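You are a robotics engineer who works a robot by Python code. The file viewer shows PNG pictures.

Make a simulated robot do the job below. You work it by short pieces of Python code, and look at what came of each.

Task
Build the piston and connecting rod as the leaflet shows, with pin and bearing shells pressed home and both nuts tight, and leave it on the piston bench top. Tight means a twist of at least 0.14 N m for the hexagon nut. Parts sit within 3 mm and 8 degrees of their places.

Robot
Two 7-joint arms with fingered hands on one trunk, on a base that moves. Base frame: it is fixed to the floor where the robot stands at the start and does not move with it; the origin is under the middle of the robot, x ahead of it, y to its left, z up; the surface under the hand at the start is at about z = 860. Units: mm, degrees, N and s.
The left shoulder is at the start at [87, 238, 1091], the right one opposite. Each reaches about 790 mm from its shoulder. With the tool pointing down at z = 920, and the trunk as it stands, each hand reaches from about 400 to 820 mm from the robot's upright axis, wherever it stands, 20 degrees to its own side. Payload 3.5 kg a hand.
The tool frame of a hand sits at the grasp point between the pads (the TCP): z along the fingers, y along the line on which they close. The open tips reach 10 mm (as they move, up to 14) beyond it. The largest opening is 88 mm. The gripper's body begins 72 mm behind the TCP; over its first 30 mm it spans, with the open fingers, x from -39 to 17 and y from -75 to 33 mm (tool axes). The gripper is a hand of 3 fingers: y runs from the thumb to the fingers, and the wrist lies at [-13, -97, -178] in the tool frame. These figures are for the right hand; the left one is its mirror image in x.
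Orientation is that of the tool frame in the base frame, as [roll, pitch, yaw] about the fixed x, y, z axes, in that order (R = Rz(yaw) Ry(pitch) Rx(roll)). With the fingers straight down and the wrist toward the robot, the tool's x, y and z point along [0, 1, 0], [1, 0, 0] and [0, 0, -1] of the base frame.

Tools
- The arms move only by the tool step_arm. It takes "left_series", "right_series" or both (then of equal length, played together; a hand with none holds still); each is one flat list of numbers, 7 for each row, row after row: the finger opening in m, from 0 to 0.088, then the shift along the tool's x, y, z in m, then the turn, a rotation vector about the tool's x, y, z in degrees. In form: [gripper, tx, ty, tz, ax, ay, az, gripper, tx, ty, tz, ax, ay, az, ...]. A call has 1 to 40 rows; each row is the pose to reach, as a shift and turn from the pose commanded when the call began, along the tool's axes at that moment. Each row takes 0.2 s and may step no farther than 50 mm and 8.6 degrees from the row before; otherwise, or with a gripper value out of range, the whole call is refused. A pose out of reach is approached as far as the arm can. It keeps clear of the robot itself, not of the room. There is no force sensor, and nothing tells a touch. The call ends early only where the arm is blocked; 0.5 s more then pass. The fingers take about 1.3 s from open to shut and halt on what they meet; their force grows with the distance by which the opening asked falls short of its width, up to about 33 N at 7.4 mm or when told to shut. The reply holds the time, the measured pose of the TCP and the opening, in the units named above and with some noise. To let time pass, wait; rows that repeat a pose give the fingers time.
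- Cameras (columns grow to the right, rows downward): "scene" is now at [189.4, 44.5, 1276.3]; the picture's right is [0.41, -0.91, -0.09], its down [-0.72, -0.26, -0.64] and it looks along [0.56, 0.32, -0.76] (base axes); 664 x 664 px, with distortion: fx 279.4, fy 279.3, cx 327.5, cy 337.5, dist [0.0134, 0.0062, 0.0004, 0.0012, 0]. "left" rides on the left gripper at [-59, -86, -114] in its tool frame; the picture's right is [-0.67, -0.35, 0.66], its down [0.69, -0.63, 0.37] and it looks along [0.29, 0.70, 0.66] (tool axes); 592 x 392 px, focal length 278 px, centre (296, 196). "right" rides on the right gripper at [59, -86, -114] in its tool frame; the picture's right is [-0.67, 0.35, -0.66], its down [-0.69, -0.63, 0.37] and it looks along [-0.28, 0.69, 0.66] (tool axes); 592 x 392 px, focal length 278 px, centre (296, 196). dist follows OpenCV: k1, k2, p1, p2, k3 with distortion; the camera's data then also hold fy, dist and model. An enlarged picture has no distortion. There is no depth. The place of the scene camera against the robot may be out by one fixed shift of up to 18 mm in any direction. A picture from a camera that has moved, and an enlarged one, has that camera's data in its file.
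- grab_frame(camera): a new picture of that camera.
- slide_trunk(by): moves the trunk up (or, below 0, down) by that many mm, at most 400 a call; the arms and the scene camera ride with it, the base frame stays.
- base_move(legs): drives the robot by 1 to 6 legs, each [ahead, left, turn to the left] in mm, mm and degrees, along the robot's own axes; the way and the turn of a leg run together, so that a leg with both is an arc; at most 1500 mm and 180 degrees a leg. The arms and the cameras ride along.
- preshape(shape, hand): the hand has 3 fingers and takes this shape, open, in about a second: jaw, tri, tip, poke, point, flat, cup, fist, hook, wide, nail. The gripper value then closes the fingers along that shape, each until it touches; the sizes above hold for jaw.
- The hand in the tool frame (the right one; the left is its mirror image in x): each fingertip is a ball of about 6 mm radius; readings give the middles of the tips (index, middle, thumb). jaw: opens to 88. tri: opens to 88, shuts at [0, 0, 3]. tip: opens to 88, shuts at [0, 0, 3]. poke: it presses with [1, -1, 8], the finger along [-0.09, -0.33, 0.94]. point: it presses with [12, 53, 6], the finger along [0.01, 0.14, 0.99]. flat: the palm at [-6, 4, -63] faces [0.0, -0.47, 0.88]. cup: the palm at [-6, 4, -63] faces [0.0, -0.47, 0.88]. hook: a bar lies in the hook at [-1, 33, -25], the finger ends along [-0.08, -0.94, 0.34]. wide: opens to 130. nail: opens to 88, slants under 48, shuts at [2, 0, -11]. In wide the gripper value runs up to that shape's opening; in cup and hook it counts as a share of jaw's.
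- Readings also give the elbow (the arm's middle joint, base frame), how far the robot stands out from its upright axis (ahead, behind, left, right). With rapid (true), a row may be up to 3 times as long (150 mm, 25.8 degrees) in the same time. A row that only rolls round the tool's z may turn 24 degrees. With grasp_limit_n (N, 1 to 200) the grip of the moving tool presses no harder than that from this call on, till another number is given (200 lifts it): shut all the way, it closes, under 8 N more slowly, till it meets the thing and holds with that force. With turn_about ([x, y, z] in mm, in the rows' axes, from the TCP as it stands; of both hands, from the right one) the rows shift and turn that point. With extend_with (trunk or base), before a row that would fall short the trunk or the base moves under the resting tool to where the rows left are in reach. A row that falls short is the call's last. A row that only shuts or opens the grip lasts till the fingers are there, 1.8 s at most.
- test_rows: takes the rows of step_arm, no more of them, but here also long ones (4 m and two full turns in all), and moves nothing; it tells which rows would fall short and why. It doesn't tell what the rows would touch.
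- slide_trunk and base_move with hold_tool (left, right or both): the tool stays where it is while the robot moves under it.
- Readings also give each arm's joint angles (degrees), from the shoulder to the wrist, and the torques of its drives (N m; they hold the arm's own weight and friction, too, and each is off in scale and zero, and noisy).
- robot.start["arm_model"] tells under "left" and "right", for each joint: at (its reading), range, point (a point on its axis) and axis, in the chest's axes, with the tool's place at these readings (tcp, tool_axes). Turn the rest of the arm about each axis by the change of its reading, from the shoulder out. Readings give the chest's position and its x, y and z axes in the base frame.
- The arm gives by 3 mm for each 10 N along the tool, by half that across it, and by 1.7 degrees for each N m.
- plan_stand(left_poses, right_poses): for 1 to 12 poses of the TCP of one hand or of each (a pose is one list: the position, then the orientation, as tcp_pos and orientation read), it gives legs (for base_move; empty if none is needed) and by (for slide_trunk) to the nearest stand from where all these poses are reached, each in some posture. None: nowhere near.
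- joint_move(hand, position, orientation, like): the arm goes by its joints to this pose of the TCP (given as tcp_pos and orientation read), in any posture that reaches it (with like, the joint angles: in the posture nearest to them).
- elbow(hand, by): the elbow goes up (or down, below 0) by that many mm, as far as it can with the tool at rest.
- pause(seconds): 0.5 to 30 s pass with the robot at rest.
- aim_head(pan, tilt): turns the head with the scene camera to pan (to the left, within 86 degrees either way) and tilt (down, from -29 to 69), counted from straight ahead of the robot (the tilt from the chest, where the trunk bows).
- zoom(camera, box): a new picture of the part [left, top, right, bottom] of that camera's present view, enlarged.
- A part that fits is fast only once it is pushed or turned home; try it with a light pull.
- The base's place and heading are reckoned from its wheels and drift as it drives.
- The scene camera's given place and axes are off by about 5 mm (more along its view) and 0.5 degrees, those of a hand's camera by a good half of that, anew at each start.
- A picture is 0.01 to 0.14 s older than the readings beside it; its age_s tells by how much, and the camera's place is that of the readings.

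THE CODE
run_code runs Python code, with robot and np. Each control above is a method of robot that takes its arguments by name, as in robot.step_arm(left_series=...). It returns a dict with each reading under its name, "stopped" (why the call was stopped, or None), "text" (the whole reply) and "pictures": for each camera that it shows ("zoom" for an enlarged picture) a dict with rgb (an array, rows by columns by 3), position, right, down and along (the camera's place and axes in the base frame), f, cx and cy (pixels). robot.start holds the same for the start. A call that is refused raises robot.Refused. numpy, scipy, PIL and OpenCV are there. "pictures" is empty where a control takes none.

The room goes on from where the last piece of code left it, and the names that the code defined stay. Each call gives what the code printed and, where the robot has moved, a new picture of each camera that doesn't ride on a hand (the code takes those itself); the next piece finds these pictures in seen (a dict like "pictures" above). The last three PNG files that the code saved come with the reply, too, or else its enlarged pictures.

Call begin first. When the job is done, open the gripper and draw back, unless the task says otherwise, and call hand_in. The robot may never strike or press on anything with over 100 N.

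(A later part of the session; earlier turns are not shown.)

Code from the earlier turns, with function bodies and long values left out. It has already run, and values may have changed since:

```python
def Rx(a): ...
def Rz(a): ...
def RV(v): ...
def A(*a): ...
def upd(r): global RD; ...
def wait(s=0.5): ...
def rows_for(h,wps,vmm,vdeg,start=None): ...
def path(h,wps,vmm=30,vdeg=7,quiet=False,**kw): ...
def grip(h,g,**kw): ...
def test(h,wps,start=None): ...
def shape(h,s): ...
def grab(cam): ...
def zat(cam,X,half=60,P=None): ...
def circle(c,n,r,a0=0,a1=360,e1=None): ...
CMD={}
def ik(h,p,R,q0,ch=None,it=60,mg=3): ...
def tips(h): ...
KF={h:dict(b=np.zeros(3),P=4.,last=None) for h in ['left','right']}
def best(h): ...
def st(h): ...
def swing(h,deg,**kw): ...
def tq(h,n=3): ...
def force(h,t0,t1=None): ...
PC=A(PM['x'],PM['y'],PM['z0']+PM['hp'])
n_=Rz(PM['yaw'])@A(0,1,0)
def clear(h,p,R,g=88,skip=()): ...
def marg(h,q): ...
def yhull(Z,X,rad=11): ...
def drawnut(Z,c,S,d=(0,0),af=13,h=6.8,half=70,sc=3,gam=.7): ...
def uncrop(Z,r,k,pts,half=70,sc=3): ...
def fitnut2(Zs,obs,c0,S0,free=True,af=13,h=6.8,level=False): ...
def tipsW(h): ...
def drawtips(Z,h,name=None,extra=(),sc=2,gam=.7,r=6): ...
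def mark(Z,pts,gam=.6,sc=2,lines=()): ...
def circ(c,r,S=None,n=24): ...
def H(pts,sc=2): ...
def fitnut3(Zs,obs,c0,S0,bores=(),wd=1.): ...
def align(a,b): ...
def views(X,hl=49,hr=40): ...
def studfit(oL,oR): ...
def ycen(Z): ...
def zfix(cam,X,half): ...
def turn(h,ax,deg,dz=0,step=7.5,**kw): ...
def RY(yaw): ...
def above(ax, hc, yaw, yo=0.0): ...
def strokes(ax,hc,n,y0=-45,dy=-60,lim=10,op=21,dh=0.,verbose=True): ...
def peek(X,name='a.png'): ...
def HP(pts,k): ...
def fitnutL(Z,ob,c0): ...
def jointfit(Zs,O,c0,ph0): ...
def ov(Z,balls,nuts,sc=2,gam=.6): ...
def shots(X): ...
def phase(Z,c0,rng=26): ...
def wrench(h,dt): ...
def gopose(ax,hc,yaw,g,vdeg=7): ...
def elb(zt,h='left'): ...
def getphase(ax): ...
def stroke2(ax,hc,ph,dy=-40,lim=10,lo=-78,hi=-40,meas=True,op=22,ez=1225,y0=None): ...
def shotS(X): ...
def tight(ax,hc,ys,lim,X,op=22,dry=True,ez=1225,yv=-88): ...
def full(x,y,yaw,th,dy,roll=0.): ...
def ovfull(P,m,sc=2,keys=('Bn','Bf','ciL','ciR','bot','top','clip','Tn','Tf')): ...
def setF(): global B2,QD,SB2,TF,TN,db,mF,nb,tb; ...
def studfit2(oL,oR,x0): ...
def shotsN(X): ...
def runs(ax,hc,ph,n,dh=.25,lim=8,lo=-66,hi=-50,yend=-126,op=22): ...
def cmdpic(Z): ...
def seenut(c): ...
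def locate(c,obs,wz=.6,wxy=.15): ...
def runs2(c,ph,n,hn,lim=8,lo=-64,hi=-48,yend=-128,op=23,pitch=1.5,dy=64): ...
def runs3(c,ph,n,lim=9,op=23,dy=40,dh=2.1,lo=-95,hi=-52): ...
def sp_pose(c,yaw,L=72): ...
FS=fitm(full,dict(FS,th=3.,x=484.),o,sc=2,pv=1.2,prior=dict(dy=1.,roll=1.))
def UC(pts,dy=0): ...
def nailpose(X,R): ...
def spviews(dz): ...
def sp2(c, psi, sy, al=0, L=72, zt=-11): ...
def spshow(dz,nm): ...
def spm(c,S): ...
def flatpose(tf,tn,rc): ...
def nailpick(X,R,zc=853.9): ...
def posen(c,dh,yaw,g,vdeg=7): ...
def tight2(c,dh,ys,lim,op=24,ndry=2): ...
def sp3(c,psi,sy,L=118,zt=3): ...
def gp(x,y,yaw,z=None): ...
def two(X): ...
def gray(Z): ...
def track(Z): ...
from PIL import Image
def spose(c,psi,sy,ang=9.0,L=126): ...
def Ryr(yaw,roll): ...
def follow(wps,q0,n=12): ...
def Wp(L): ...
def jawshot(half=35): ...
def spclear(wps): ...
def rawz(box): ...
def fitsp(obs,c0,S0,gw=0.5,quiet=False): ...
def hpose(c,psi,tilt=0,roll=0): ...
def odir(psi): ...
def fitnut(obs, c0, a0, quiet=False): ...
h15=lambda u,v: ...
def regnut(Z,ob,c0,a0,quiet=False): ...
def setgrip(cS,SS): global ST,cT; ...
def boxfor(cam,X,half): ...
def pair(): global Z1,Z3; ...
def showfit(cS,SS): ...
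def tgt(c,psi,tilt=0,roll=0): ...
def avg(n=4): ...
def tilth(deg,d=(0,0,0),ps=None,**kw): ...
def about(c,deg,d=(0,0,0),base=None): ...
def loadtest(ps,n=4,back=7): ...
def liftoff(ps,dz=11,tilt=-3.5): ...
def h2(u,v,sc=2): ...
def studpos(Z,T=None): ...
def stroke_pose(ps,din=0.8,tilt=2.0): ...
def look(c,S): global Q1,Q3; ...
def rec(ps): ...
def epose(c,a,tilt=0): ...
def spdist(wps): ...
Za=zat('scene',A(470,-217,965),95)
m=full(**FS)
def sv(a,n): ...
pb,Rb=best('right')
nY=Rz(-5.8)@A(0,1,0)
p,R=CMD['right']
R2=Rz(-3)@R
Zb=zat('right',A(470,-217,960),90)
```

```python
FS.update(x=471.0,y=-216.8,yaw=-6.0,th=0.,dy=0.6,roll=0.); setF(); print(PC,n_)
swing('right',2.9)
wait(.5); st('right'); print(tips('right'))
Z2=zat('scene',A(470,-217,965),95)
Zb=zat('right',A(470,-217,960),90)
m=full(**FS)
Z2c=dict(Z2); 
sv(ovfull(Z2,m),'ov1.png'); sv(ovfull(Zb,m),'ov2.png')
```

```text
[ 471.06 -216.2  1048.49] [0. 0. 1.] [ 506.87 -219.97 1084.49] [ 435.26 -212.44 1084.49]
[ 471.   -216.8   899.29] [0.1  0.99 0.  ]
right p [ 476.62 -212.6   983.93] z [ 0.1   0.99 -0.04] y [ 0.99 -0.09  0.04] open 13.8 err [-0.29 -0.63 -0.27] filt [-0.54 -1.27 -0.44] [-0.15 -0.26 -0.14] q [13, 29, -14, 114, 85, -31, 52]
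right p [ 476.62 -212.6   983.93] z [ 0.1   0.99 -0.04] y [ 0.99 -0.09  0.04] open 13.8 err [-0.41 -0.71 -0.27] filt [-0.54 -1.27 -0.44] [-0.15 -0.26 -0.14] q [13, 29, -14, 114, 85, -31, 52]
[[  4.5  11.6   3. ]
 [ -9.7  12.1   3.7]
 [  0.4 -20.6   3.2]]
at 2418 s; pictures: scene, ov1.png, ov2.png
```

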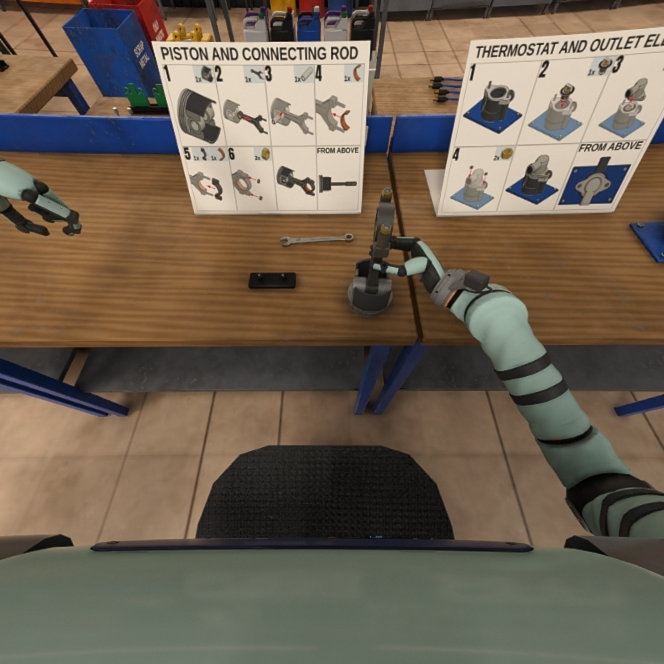

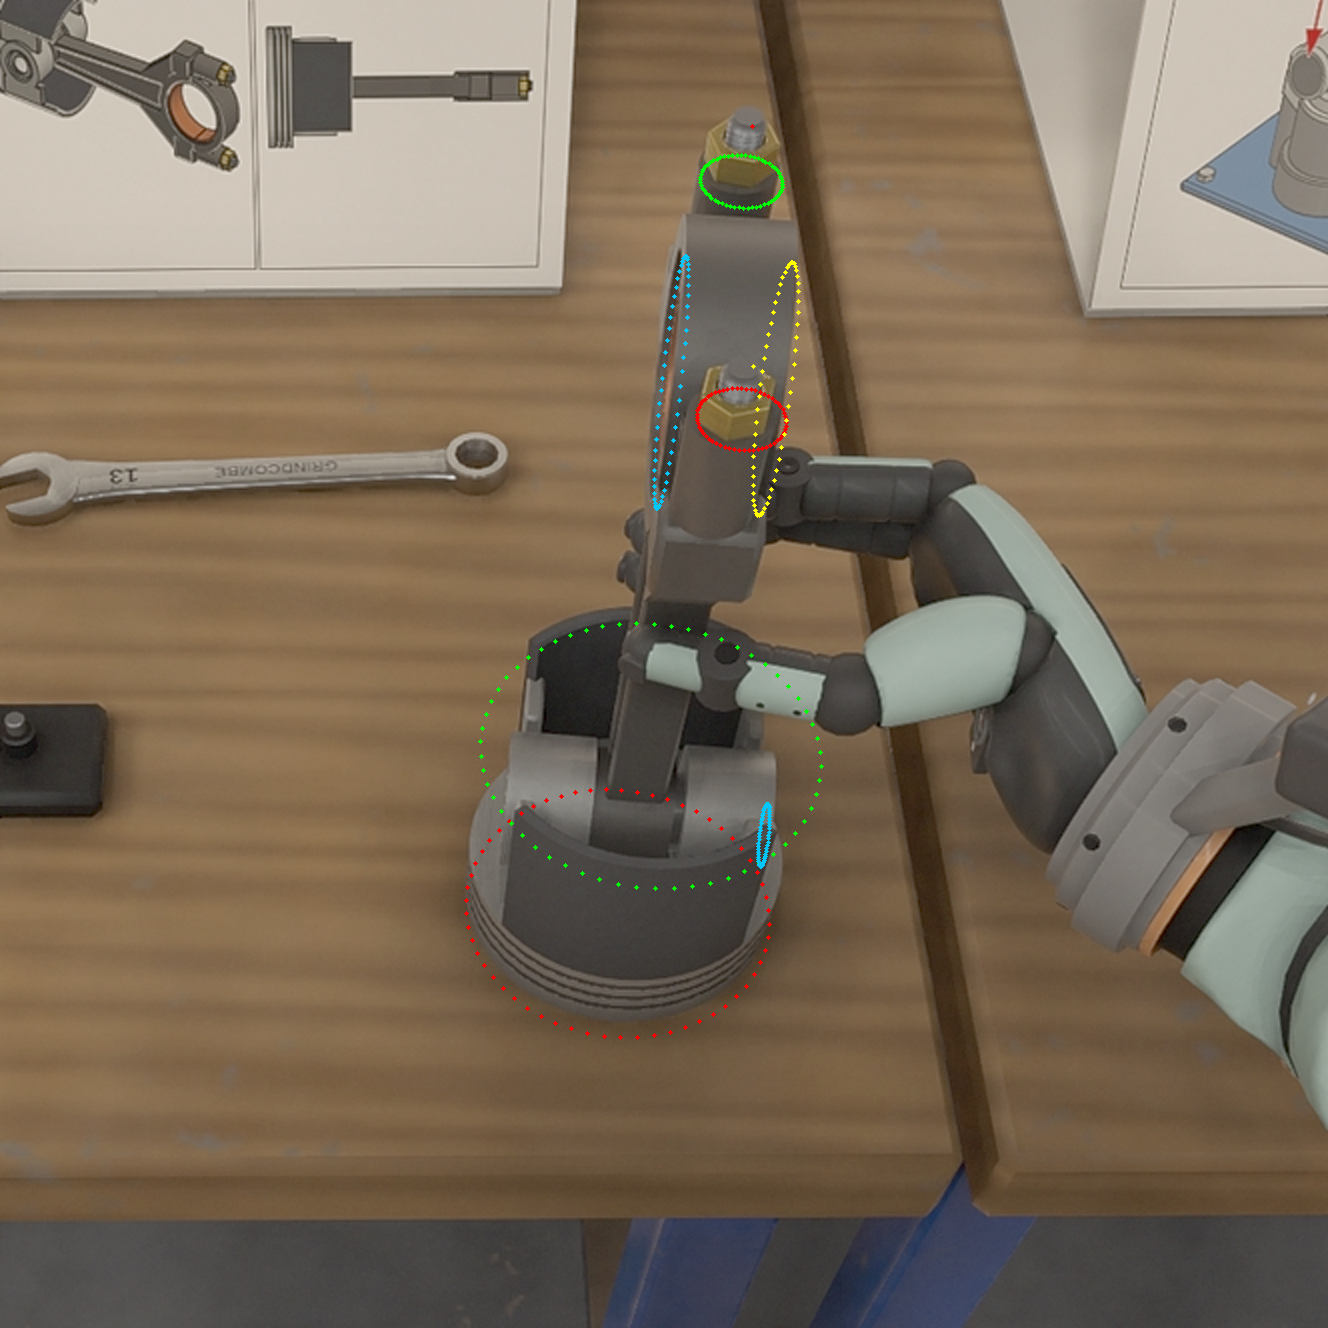

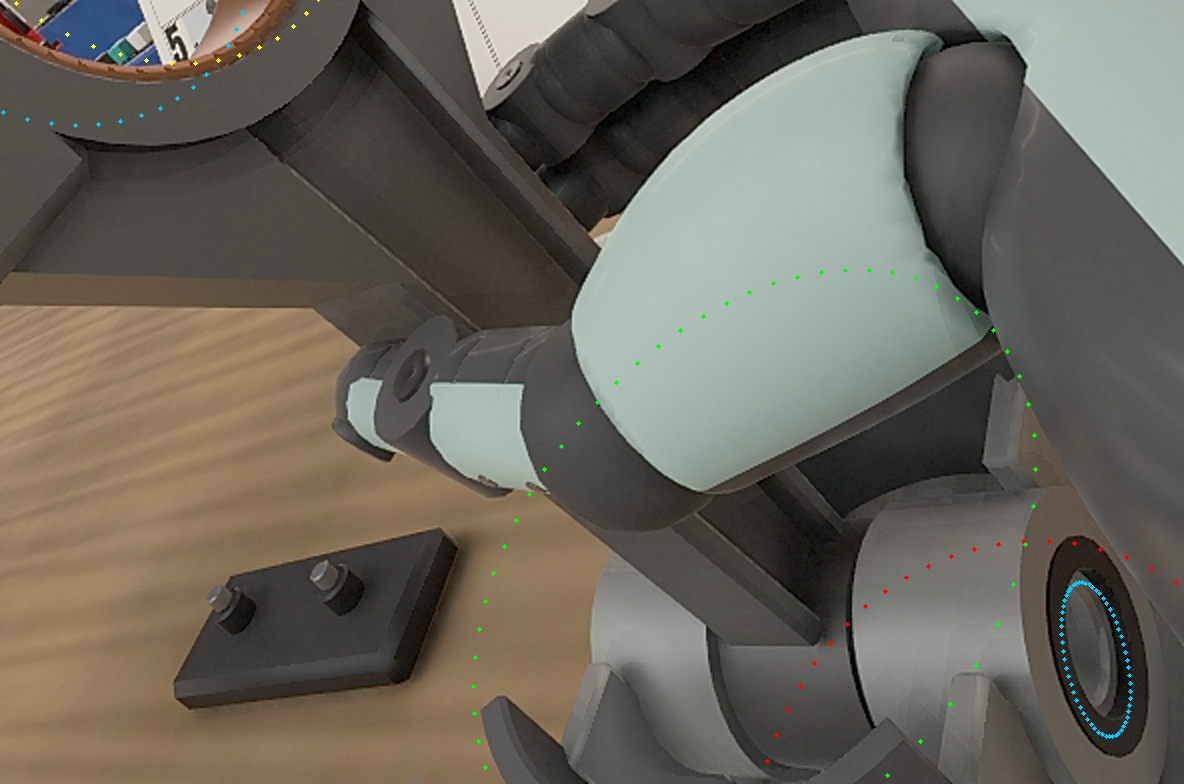

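```python
O0=A(471.8,-216.5,859.5); Y0=-6.0
p0,R0=CMD['right']; p0=p0.copy(); R0=R0.copy(); b0=KF['right']['b'].copy()
F0=Rz(Y0); hp=F0.T@(p0+b0-O0); hR=F0.T@R0
Q0=O0+F0@A(0,44.5,0)
def apose(al,psi,Q=None):
    Q=Q0 if Q is None else Q
    F=Rz(psi)@Rx(-al)
    if al<=90: O=Q-F@A(0,44.5,0)
    else:
        Q2=Q+Rz(psi)@A(0,18,0); O=Q2-F@A(0,44.5,18)
    return O,F
def hpose(al,psi,Q=None,dz=0):
    O,F=apose(al,psi,Q); return O+F@hp-b0+A(0,0,dz),F@hR
print(hp,hR.round(2))
PS=7.0
seq=[(a,Y0) for a in (2,4,6,8,10)]+[(10+ (y-Y0)*0.5,y) for y in np.linspace(Y0,PS,6)[1:]]+[(a,PS) for a in range(20,101,5)]
q=np.array(RD['right_joint angles'],float)
for a,y in seq:
    p,R=hpose(a,y); q,ok=ik('right',p,R,q); O,F=apose(a,y)
    print(round(a,1),round(y,1),p.round(0),ok,np.round(q),round(float(marg('right',q)),1) if True else '', 'bigend',(O+F@A(0,0,188.8)).round(0), clear('right',p,R,20,skip=('rod','piston','span')))
```

```text
[  4.39   4.38 124.43] [[-0.04  1.   -0.01]
 [ 0.03  0.01  1.  ]
 [ 1.    0.04 -0.03]]
2 -6.0 [ 478. -207.  986.] True [ 14.  28. -15. 114.  81. -33.  56.] 30.0 bigend [ 472. -210. 1050.] (70.4, 'table')
4 -6.0 [ 478. -203.  987.] True [ 15.  28. -15. 115.  77. -35.  61.] 29.1 bigend [ 473. -203. 1051.] (75.3, 'table')
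6 -6.0 [ 479. -198.  988.] True [ 16.  28. -15. 116.  73. -38.  64.] 28.3 bigend [ 474. -197. 1052.] (80.0, 'table')
8 -6.0 [ 479. -194.  989.] True [ 16.  27. -15. 117.  70. -41.  68.] 27.5 bigend [ 475. -190. 1053.] (84.6, 'table')
10 -6.0 [ 479. -189.  989.] True [ 17.  27. -15. 117.  67. -44.  71.] 26.8 bigend [ 475. -183. 1053.] (89.1, 'table')
11.3 -3.4 [ 480. -186.  990.] True [ 19.  29. -17. 116.  71. -44.  69.] 28.1 bigend [ 476. -179. 1053.] (91.9, 'table')
12.6 -0.8 [ 481. -183.  990.] True [ 22.  31. -18. 115.  75. -45.  67.] 29.5 bigend [ 476. -174. 1053.] (94.6, 'table')
13.9 1.8 [ 482. -180.  990.] True [ 24.  32. -19. 113.  79. -45.  65.] 30.8 bigend [ 476. -170. 1053.] (97.3, 'table')
15.2 4.4 [ 482. -177.  991.] True [ 26.  34. -20. 112.  83. -47.  63.] 32.2 bigend [ 476. -166. 1053.] (99.9, 'table')
16.5 7.0 [ 482. -174.  991.] True [ 28.  35. -21. 110.  87. -48.  60.] 33.7 bigend [ 475. -161. 1053.] (102.4, 'table')
20 7.0 [ 481. -166.  991.] True [ 29.  35. -22. 112.  82. -50.  65.] 32.4 bigend [ 474. -150. 1052.] (108.7, 'table')
25 7.0 [ 479. -154.  990.] True [ 32.  35. -25. 113.  76. -54.  72.] 30.9 bigend [ 472. -133. 1049.] (112.8, 'table')
30 7.0 [ 478. -143.  988.] True [ 35.  34. -27. 114.  72. -59.  77.] 29.8 bigend [ 470. -117. 1045.] (111.0, 'table')
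35 7.0 [ 477. -132.  985.] True [ 38.  34. -29. 115.  68. -65.  82.] 29.1 bigend [ 468. -101. 1040.] (108.1, 'holder')
40 7.0 [ 475. -122.  981.] True [ 41.  33. -32. 115.  66. -70.  86.] 28.9 bigend [ 466.  -86. 1033.] (99.5, 'holder')
45 7.0 [ 474. -111.  976.] True [ 44.  31. -35. 115.  64. -75.  90.] 29.1 bigend [ 464.  -71. 1024.] (90.8, 'holder')
50 7.0 [ 473. -101.  971.] True [ 47.  30. -38. 114.  62. -81.  93.] 29.7 bigend [ 462.  -57. 1015.] (81.9, 'holder')
55 7.0 [472. -92. 964.] True [ 50.  28. -41. 113.  62. -86.  96.] 30.8 bigend [ 461.  -44. 1004.] (73.0, 'holder')
60 7.0 [471. -83. 957.] True [ 53.  26. -43. 112.  61. -91.  98.] 32.3 bigend [459. -32. 992.] (64.0, 'holder')
65 7.0 [470. -75. 949.] True [ 55.  24. -46. 110.  61. -96. 100.] 34.2 bigend [458. -21. 980.] (55.1, 'holder')
70 7.0 [469. -68. 940.] True [  58.   22.  -49.  108.   61. -101.  102.] 36.4 bigend [457. -11. 966.] (46.3, 'holder')
75 7.0 [468. -61. 931.] True [  60.   19.  -52.  105.   61. -105.  104.] 39.1 bigend [456.  -3. 951.] (37.8, 'holder')
80 7.0 [467. -56. 921.] True [  62.   17.  -54.  102.   61. -109.  105.] 39.7 bigend [455.   5. 936.] (29.8, 'holder')
85 7.0 [467. -51. 911.] True [  63.   14.  -57.   99.   61. -113.  106.] 37.1 bigend [454.  11. 920.] (22.6, 'holder')
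90 7.0 [466. -47. 900.] True [  65.   11.  -59.   95.   61. -116.  107.] 34.4 bigend [453.  15. 904.] (16.8, 'holder')
95 7.0 [466. -44. 891.] True [  66.    9.  -61.   91.   61. -120.  107.] 31.7 bigend [453.  18. 889.] (14.2, 'holder')
100 7.0 [466. -42. 881.] True [  67.    6.  -63.   87.   61. -122.  107.] 28.9 bigend [453.  20. 874.] (9.7, 'table')
at 2418 s; pictures: none, as the robot has not moved
```

```python
PS=9.0
seq=[(a,Y0) for a in (2,4,6,8,10)]+[(10+ (y-Y0)*0.5,y) for y in np.linspace(Y0,PS,6)[1:]]+[(a,PS) for a in range(20,101,5)]
print(test('right',[(*hpose(a,y),None) for a,y in seq]))
t0=tq('right',2)
path('right',[(*hpose(a,Y0),None) for a in np.arange(1,10.1,1)],vmm=3,vdeg=1)
t1=tq('right',2); st('right'); print(force('right',t0,t1), tips('right'))
def ovA(P,al,psi,Q=None):
    O,F=apose(al,psi,Q); c=lambda ctr,ax,r: circle(O+F@A(*ctr),F@A(*ax),r)[::3]
    return mark(P,[c((0,0,0),(0,0,1),45),c((0,0,18),(0,0,1),45),c((0,-11,188.8),(0,1,0),25),c((0,-31,39.8),(0,1,0),9),c((36,0,211.8),(0,0,1),8.6),c((-36,0,211.8),(0,0,1),8.6)],sc=2)
Z=zat('scene',A(470,-195,960),110); sv(ovA(Z,10,Y0),'ov1.png')
Zb=zat('right',A(470,-200,960),90); sv(Zb['rgb'],'ov2.png')
```

```text
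every row is in reach
right fingertips at the last pose, as now bent (base frame): [[452.0, 278.0, 876.0], [457.0, 266.0, 878.0], [423.0, 262.0, 878.0]]
right p [ 479.25 -190.97  988.39] z [ 0.09  0.98 -0.2 ] y [ 1.   -0.09  0.03] open 13.4 err [ 0.2  -2.4  -1.94] filt [-0.24 -1.73 -1.05] [0.29 0.1  0.06] q [17, 27, -15, 118, 68, -44, 70]
right p [ 479.3  -191.15  988.01] z [ 0.09  0.97 -0.2 ] y [ 1.   -0.09  0.03] open 12.3 err [-0.07 -2.25 -2.14] filt [-0.18 -1.91 -1.44] [0.19 0.05 0.06] q [16, 27, -15, 118, 68, -43, 70]
[ 0.96  1.36 11.5 ] [[  5.6  10.6   2.7]
 [-12.9  12.    2.9]
 [ -2.4 -20.2   2.8]]
at 2423 s; pictures: scene, ov1.png, ov2.png
```

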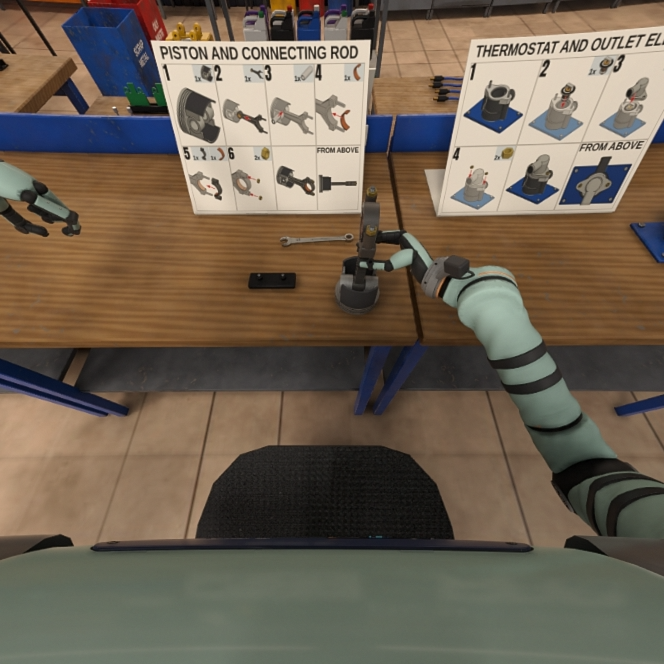

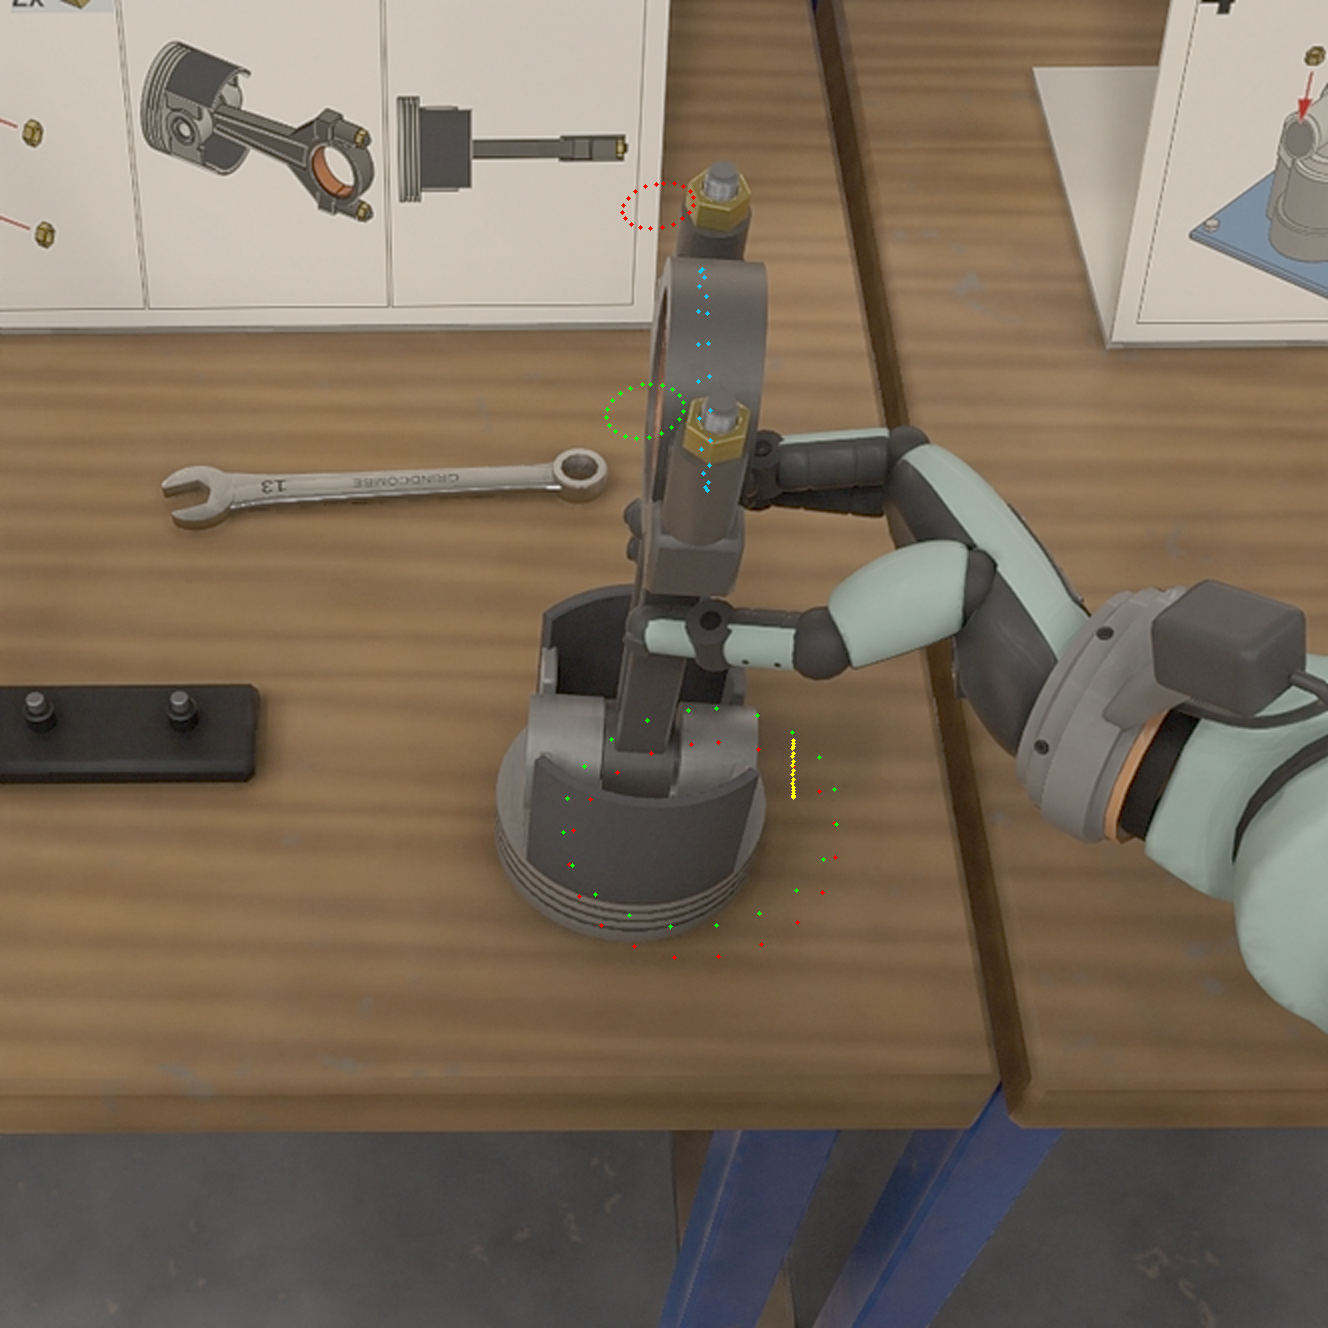

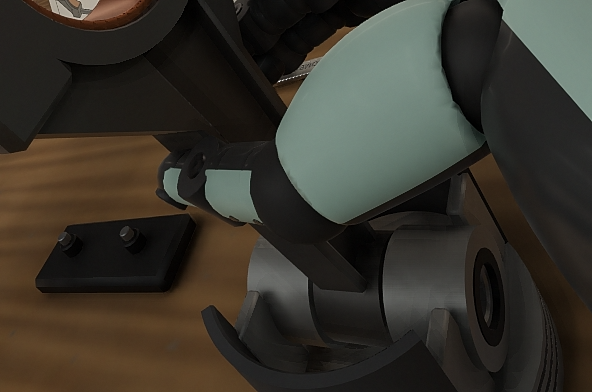

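```python
GT=A(0,-4.4,-4)
p,R=CMD['right']; b=KF['right']['b']; G=p+b+R@GT; print('G',G, 'G0',p0+b0+R0@GT)
def gmove(G1,R1,G0_,R0_,n,**kw):
    from scipy.spatial.transform import Rotation as Ro
    rv=Ro.from_matrix(R1@R0_.T).as_rotvec(degrees=True)
    w=[]
    for s in np.linspace(0,1,n+1)[1:]:
        R_=RV(rv*s)@R0_; w.append((G0_+(G1-G0_)*s-R_@GT,R_,None))
    return path('right',w,**kw)
Gc=p+R@GT   # commanded grip point
path('right',[(p+A(0,0,2),R,None)],vmm=1,vdeg=1)
Gc=Gc+A(0,0,2)
gmove(Gc+A(-12,0,0),Rz(10)@R,Gc,R,10,vmm=1.5,vdeg=1.2)
t2=tq('right',2); st('right'); print(tips('right'))
Z=zat('scene',A(465,-195,960),110); sv(mark(Z,[],sc=2) if False else Z['rgb'],'ov1.png')
Zb=zat('right',A(465,-195,960),90); sv(Zb['rgb'],'ov2.png')
```

```text
G [ 474.56 -194.67  988.68] G0 [ 471.87 -216.18  983.9 ]
right p [ 479.28 -191.05  989.97] z [ 0.09  0.97 -0.21] y [ 1.   -0.09  0.03] open 12.1 err [-0.26 -1.6  -1.54] filt [-0.2  -1.81 -1.47] [ 0.09  0.04 -0.04] q [17, 27, -15, 118, 68, -44, 71]
right p [ 466.54 -190.18  990.45] z [-0.08  0.98 -0.2 ] y [1.   0.09 0.04] open 12.6 err [-0.34 -1.55 -0.24] filt [-0.26 -1.71 -1.  ] [0.09 0.04 0.06] q [20, 34, -18, 115, 88, -43, 58]
right p [ 466.54 -190.18  990.45] z [-0.08  0.98 -0.2 ] y [1.   0.09 0.04] open 12.7 err [-0.34 -1.55 -0.34] filt [-0.26 -1.71 -1.  ] [0.09 0.04 0.06] q [20, 34, -18, 115, 88, -43, 58]
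[[  6.1  11.8   3.1]
 [ -9.1  11.2   3.3]
 [  0.1 -21.1   2.9]]
at 2429 s; pictures: scene, ov1.png, ov2.png
```

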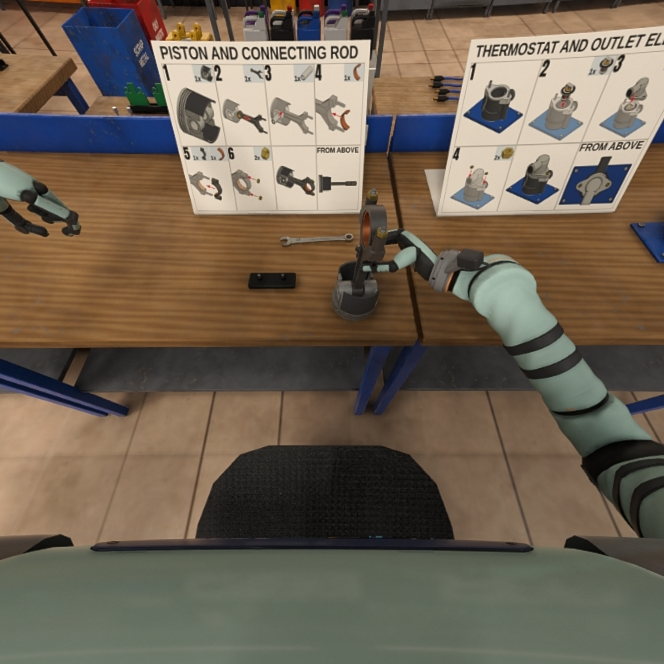

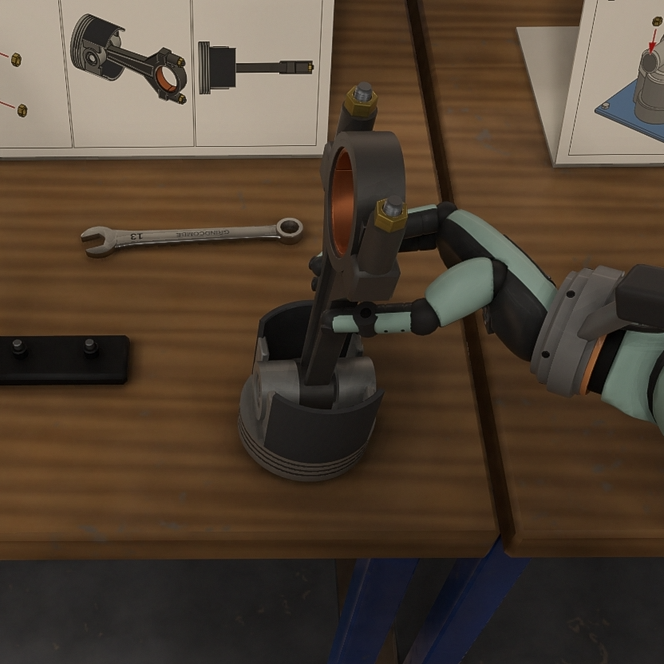

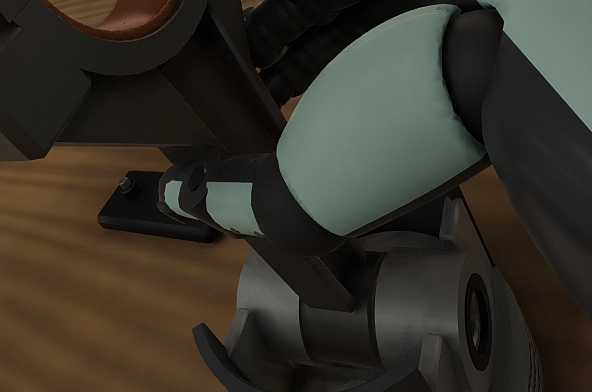

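```python
Z=zat('scene',A(462,-192,960),95)
FS.update(x=462.0,y=-190,yaw=4.0,th=0.,dy=0.6,roll=0.)
sv(ovfull(Z,full(**FS)),'ov1.png')
print(force('right',t0,t2))
```

```text
[ 0.63 -0.37 12.78]
at 2429 s; pictures: ov1.png
```

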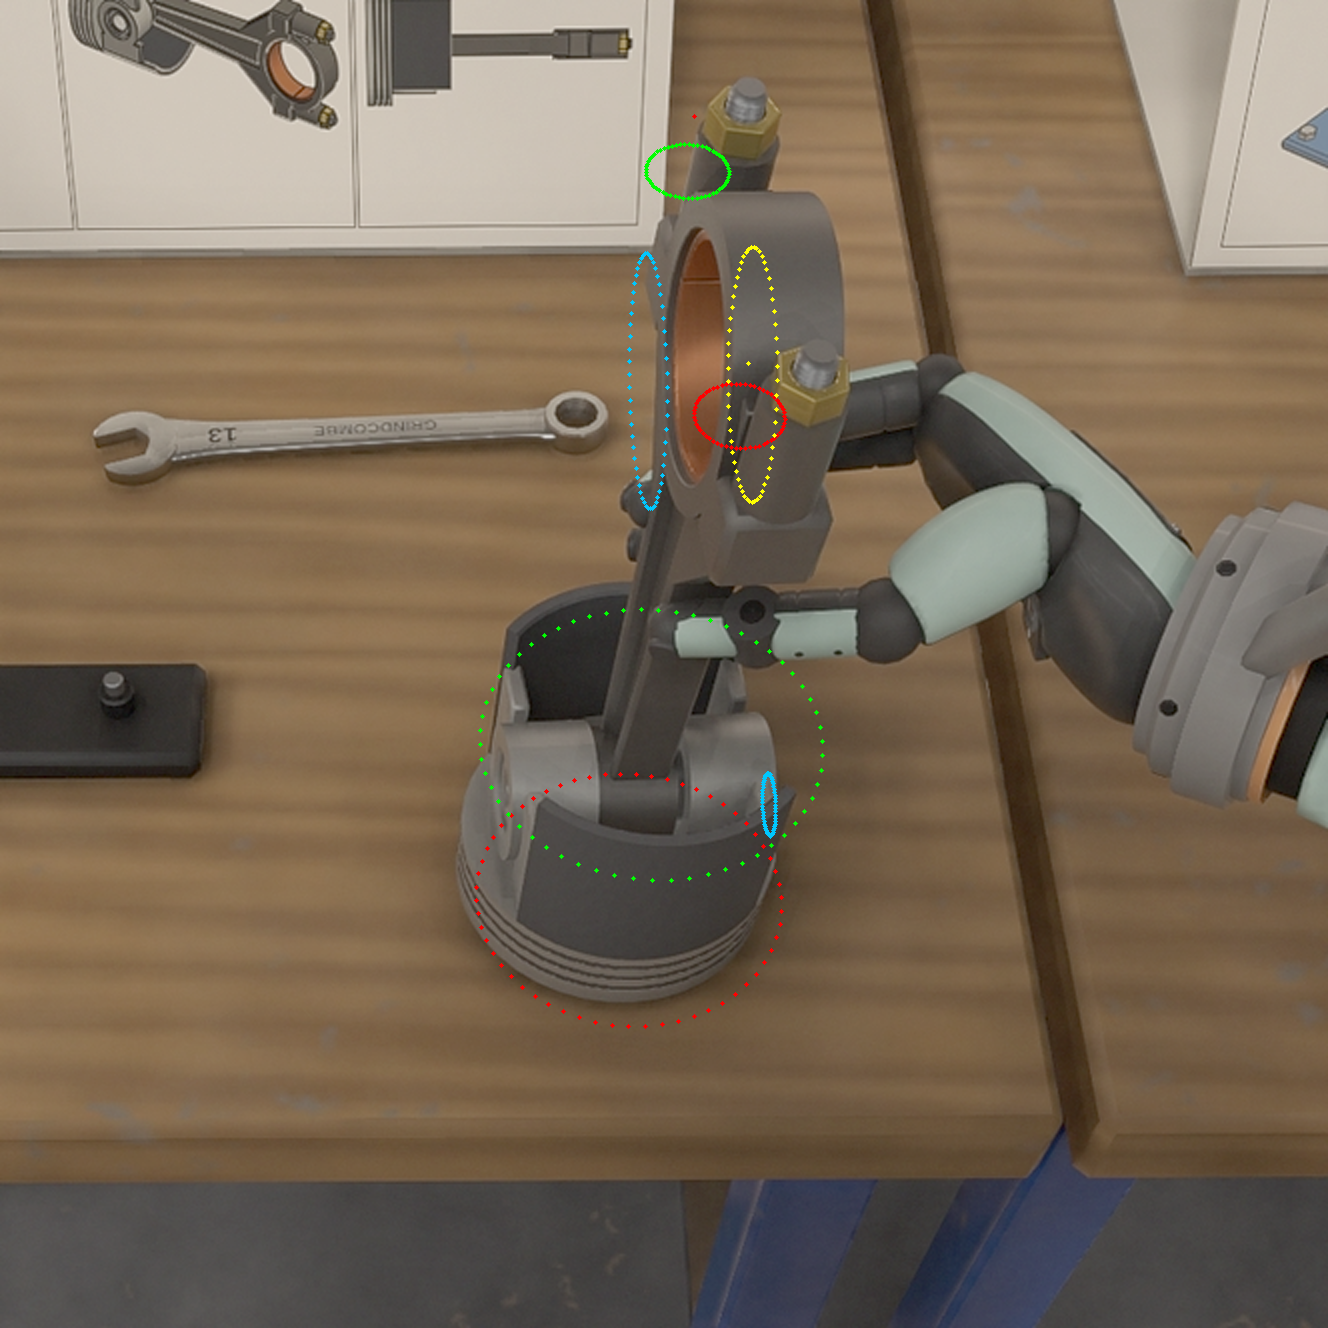

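```python
p,R=CMD['right']; nY=Rz(4)@A(0,1,0)
path('right',[(p+A(0,0,-2.5),R,None),(p+nY*7+A(0,0,-7),R,None)],vmm=1,vdeg=1)
t3=tq('right',2); st('right'); print(tips('right'),force('right',t0,t3))
Z=zat('scene',A(462,-187,960),95)
FS.update(x=462.0,y=-186,yaw=5.0,th=0.,dy=0.6,roll=0.)
sv(ovfull(Z,full(**FS)),'ov1.png')
Zb=zat('right',A(465,-190,960),90); sv(ovfull(Zb,full(**FS)),'ov2.png')
```

```text
right p [ 467.11 -182.    985.69] z [-0.08  0.97 -0.21] y [1.   0.09 0.04] open 12.8 err [ 0.94 -0.35  1.56] filt [ 0.8  -0.51  1.24] [-0.06 -0.18  0.08] q [20, 33, -19, 114, 87, -42, 57]
right p [ 467.11 -182.    985.69] z [-0.08  0.97 -0.21] y [1.   0.09 0.04] open 12.8 err [ 0.73 -0.41  1.66] filt [ 0.8  -0.51  1.24] [-0.06 -0.18  0.08] q [20, 33, -19, 114, 87, -42, 57]
[[  6.3  11.5   3.6]
 [ -9.2  11.3   2.9]
 [  0.3 -22.1   2.7]] [-0.21  0.06  5.51]
at 2433 s; pictures: scene, ov1.png, ov2.png
```

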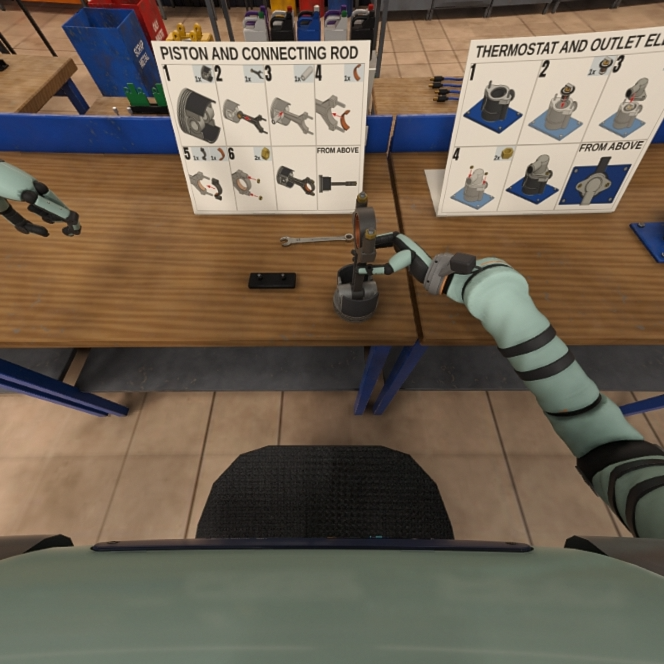

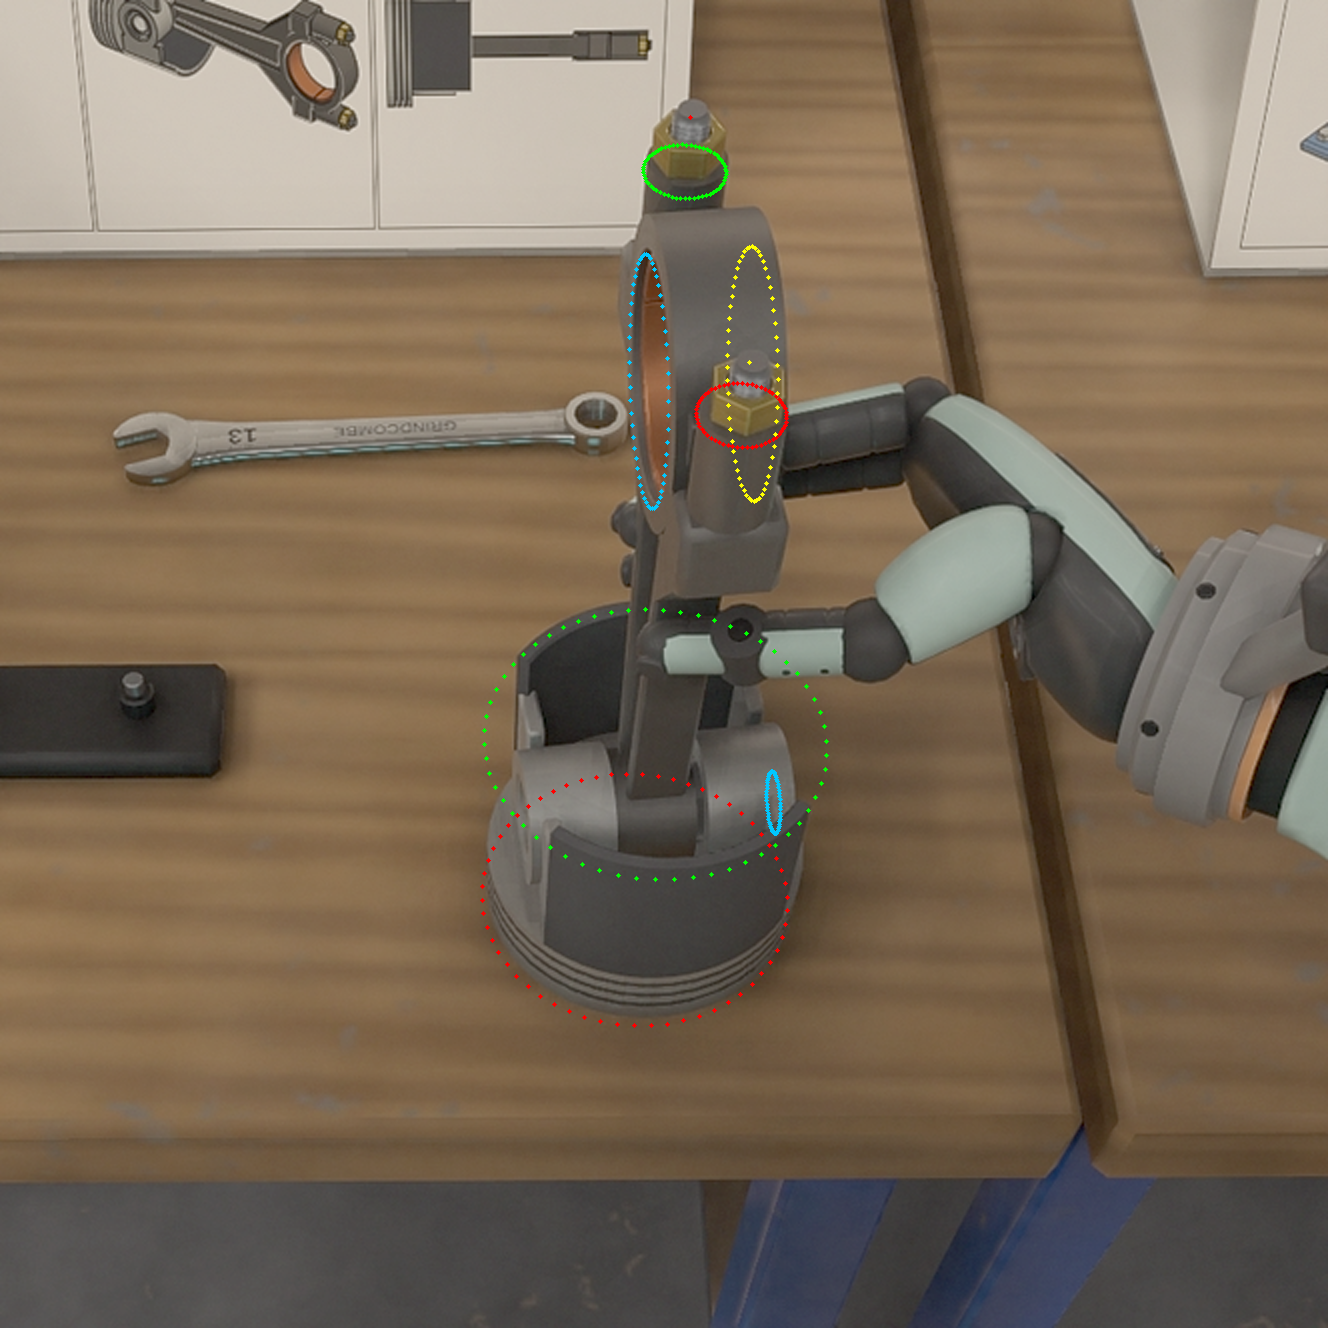

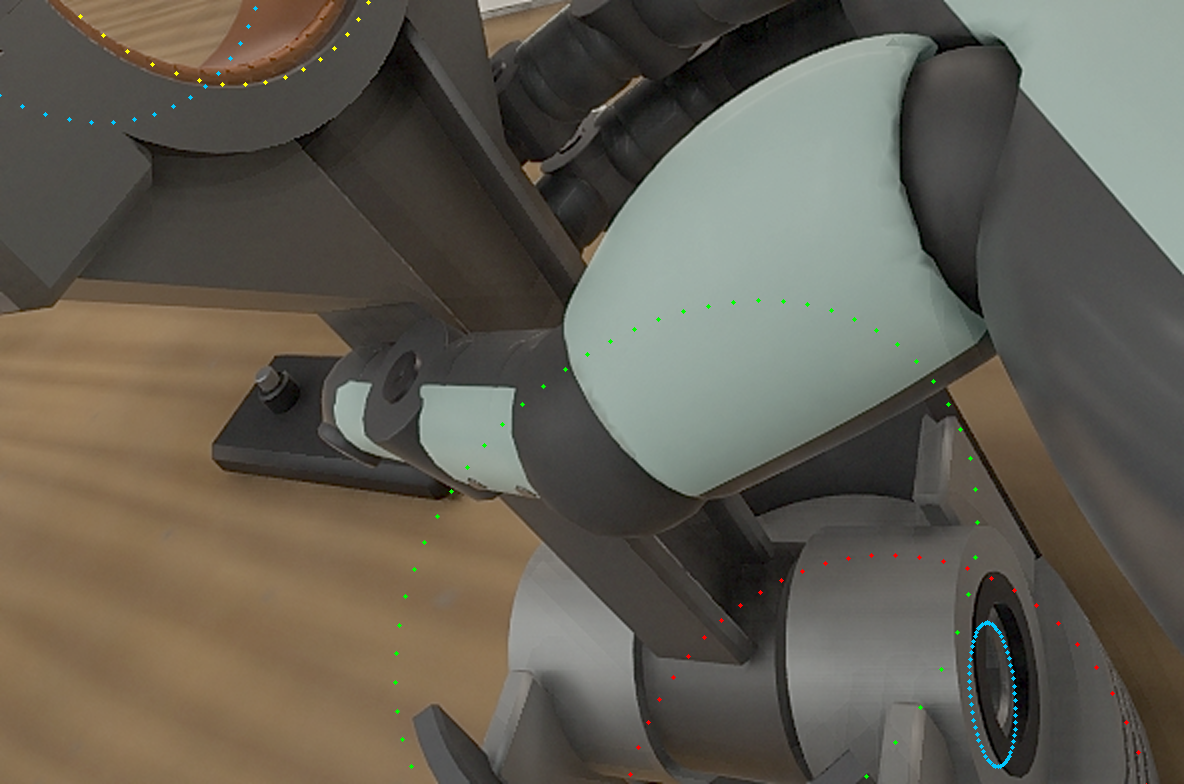

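```python
FS.update(x=460.8,y=-187.8,yaw=6.0,th=0.,dy=1.2,roll=0.); setF()
shape('left','poke') if shape.__code__.co_varnames[0] in ('h','hand') else shape('poke','left')
st('left'); print(tips('left'))
be=45
zL=Rz(6)@A(0,-np.cos(np.radians(be)),-np.sin(np.radians(be))); yL=Rz(6)@A(1,0,0); RL=np.c_[np.cross(yL,zL),yL,zL]
O1=A(460.8,-187.8,859.5); n1=Rz(6)@A(0,1,0)
tipL=O1+n1*(45+6+2)+A(0,0,9.5)
pL=tipL-RL@A(-1,-1,2)
print(pL)
wps=[(pL-zL*150+A(0,0,30),RL,None),(pL-zL*40,RL,None),(pL,RL,None)]
print(test('left',wps))
q=np.array(RD['left_joint angles'],float)
for p_,R_,g_ in rows_for('left',wps,40,12):
    q,ok=ik('left',p_,R_,q); print(p_.round(0),ok,np.round(q),round(float(marg('left',q)),1),clear('left',p_,R_,10))
```

```text
[ 460.67 -186.61 1048.49] [0. 0. 1.] [ 496.48 -182.84 1084.49] [ 424.87 -190.37 1084.49]
left p [ 450.22  249.99 1050.07] z [-0. -0. -1.] y [ 0. -1.  0.] open 0.1 err [ 0.38  0.31 -0.8 ] filt [ 0.22 -0.01  0.07] [-0.2  0.2  0.2] q [58, 88, -43, 88, 162, -103, -43]
[[ -0.5   4.1   4.3]
 [  8.1  -2.  -36.9]
 [-10.    1.6 -31.6]]
[ 456.03 -132.88  869.71]
every row is in reach
left fingertips at the last pose, as now bent (base frame): [[459.0, 179.0, 868.0], [443.0, 211.0, 890.0], [451.0, 198.0, 899.0]]
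[ 449.  219. 1045.] True [ 55.  88. -43.  92. 160. -92. -36.] 4.2 (174.2, 'table')
[ 449.  188. 1040.] True [ 53.  89. -43.  97. 157. -80. -29.] 7.4 (169.2, 'table')
[ 448.  158. 1035.] True [ 52.  90. -44. 103. 152. -68. -22.] 12.0 (163.9, 'table')
[ 448.  127. 1030.] True [ 51.  90. -46. 109. 145. -55. -12.] 18.8 (158.5, 'table')
[ 447.   96. 1025.] True [ 53.  91. -50. 116. 134. -42.   2.] 28.3 (144.1, 'holder')
[ 447.   65. 1021.] True [ 58.  90. -58. 122. 115. -30.  26.] 22.0 (131.6, 'holder')
[ 446.   34. 1016.] True [ 64.  88. -65. 128.  82. -26.  67.] 16.3 (124.5, 'holder')
[ 446.    3. 1011.] True [ 59.  82. -59. 132.  59. -38. 104.] 11.8 (119.5, 'holder')
[ 445.  -27. 1006.] True [ 56.  73. -56. 135.  51. -55. 128.] 8.7 (114.7, 'holder')
[447. -47. 979.] True [ 54.  66. -58. 133.  46. -58. 130.] 11.0 (89.7, 'holder')
[449. -66. 952.] True [ 52.  60. -60. 130.  41. -60. 131.] 14.0 (66.0, 'holder')
[451. -85. 925.] True [ 50.  54. -61. 126.  36. -60. 131.] 17.8 (45.6, 'piston')
[ 453. -105.  898.] True [ 48.  49. -63. 122.  31. -60. 131.] 22.2 (21.5, 'table')
[ 456. -133.  870.] True [ 47.  42. -65. 116.  26. -60. 131.] 28.3 (-6.8, 'table')
at 2434 s; pictures: scene
```

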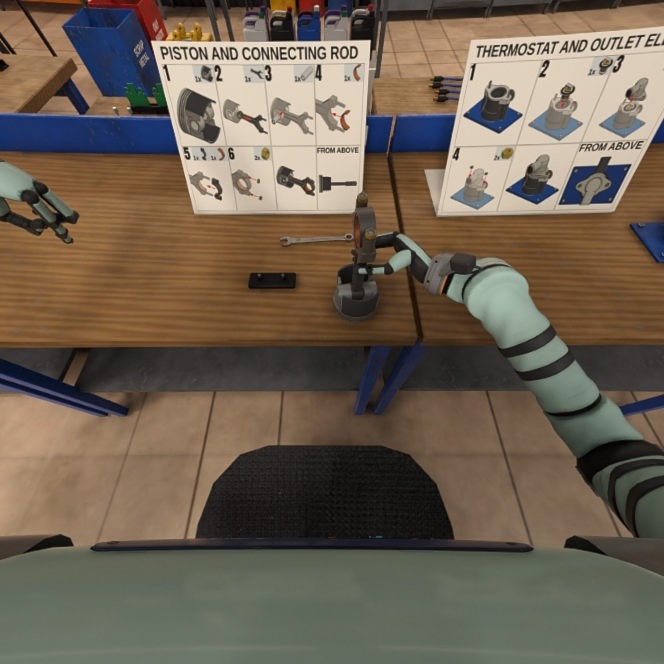

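```python
path('left',[(pL-zL*150+A(0,0,30),RL,None)],vmm=25,vdeg=7)
path('left',[(pL-zL*40,RL,None)],vmm=12,vdeg=7)
wait(.5); st('left'); print(tips('left')); st('right'); print(RD['left_elbow'] if 'left_elbow' in RD else [k for k in RD])
Z=zat('scene',A(462,-150,930),110)
Pl=grab('left')
sv(Pl['rgb'],'l.png'); sv(Z['rgb'],'z.png')
```

```text
left p [ 445.66  -27.82 1005.97] z [ 0.07 -0.7  -0.71] y [ 0.99  0.11 -0.  ] open 0.1 err [ 0.84 -0.54  0.23] filt [ 0.71 -0.43  0.19] [-0.02  0.21  0.09] q [56, 73, -55, 136, 52, -56, 128]
left p [ 453.19 -104.3   897.14] z [ 0.07 -0.7  -0.71] y [ 0.99  0.11 -0.  ] open 0.1 err [-0.02  0.65 -1.09] filt [ 0.12  0.45 -0.85] [-0.02  0.21  0.09] q [47, 49, -62, 122, 31, -61, 130]
left p [ 453.19 -104.3   897.14] z [ 0.07 -0.7  -0.71] y [ 0.99  0.11 -0.  ] open 0.1 err [-0.1   0.77 -1.09] filt [ 0.12  0.45 -0.85] [-0.02  0.21  0.09] q [47, 49, -62, 122, 31, -61, 130]
[[ -2.4   0.5   3. ]
 [  6.3  -2.9 -39.2]
 [ -6.5  -1.9 -34.4]]
right p [ 467.12 -182.26  985.69] z [-0.08  0.98 -0.21] y [1.   0.09 0.04] open 13.3 err [ 0.81 -1.03  1.26] filt [ 0.8  -0.77  1.25] [ 0.01 -0.07  0.17] q [20, 33, -18, 114, 87, -42, 57]
[177.1, 564.1, 1026.7]
at 2442 s; pictures: scene, l.png, z.png
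```

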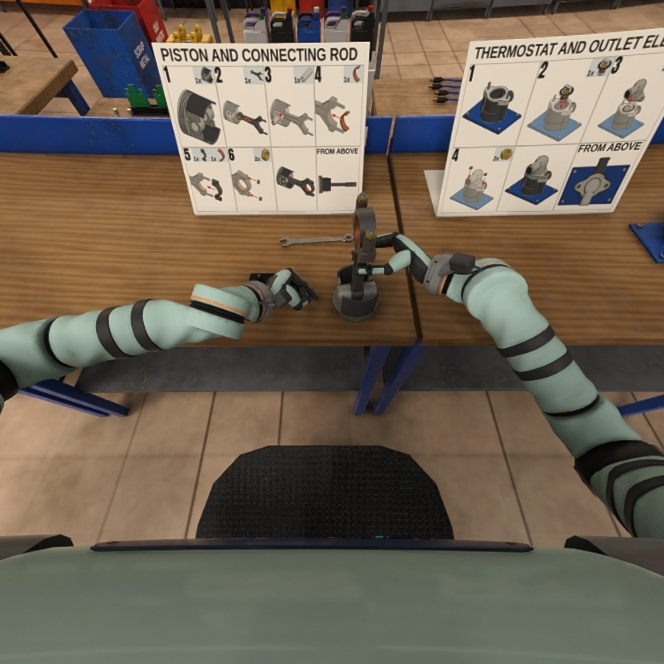

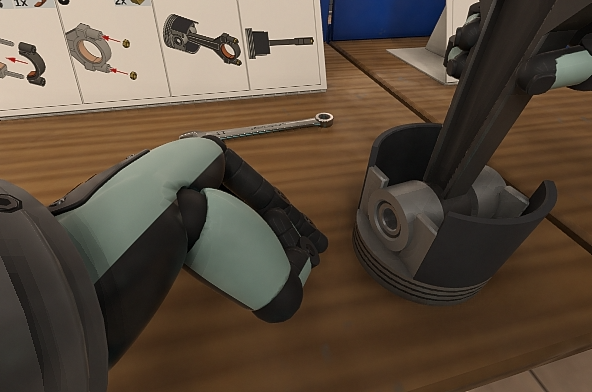

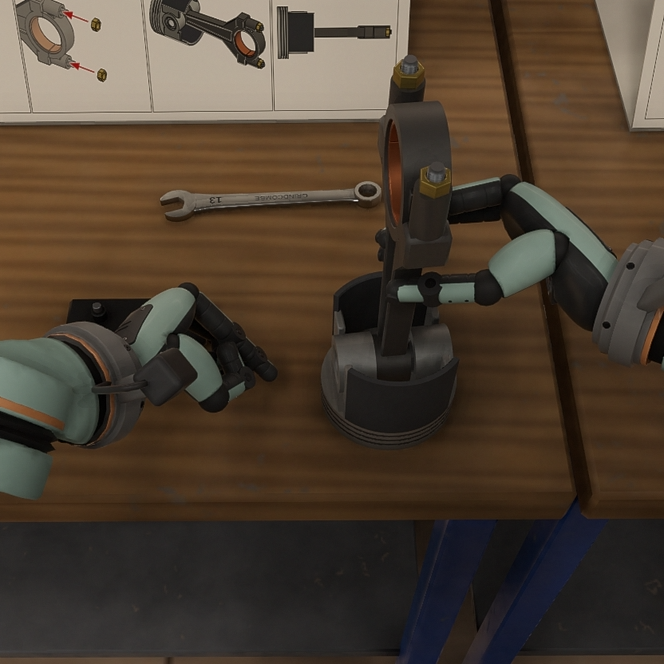

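```python
Zl=zat('left',A(460,-165,890),60)
sv(ovfull(Zl,full(**FS),keys=('bot','top','Lo','Li')),'l.png')
```

```text
at 2442 s; pictures: l.png
```

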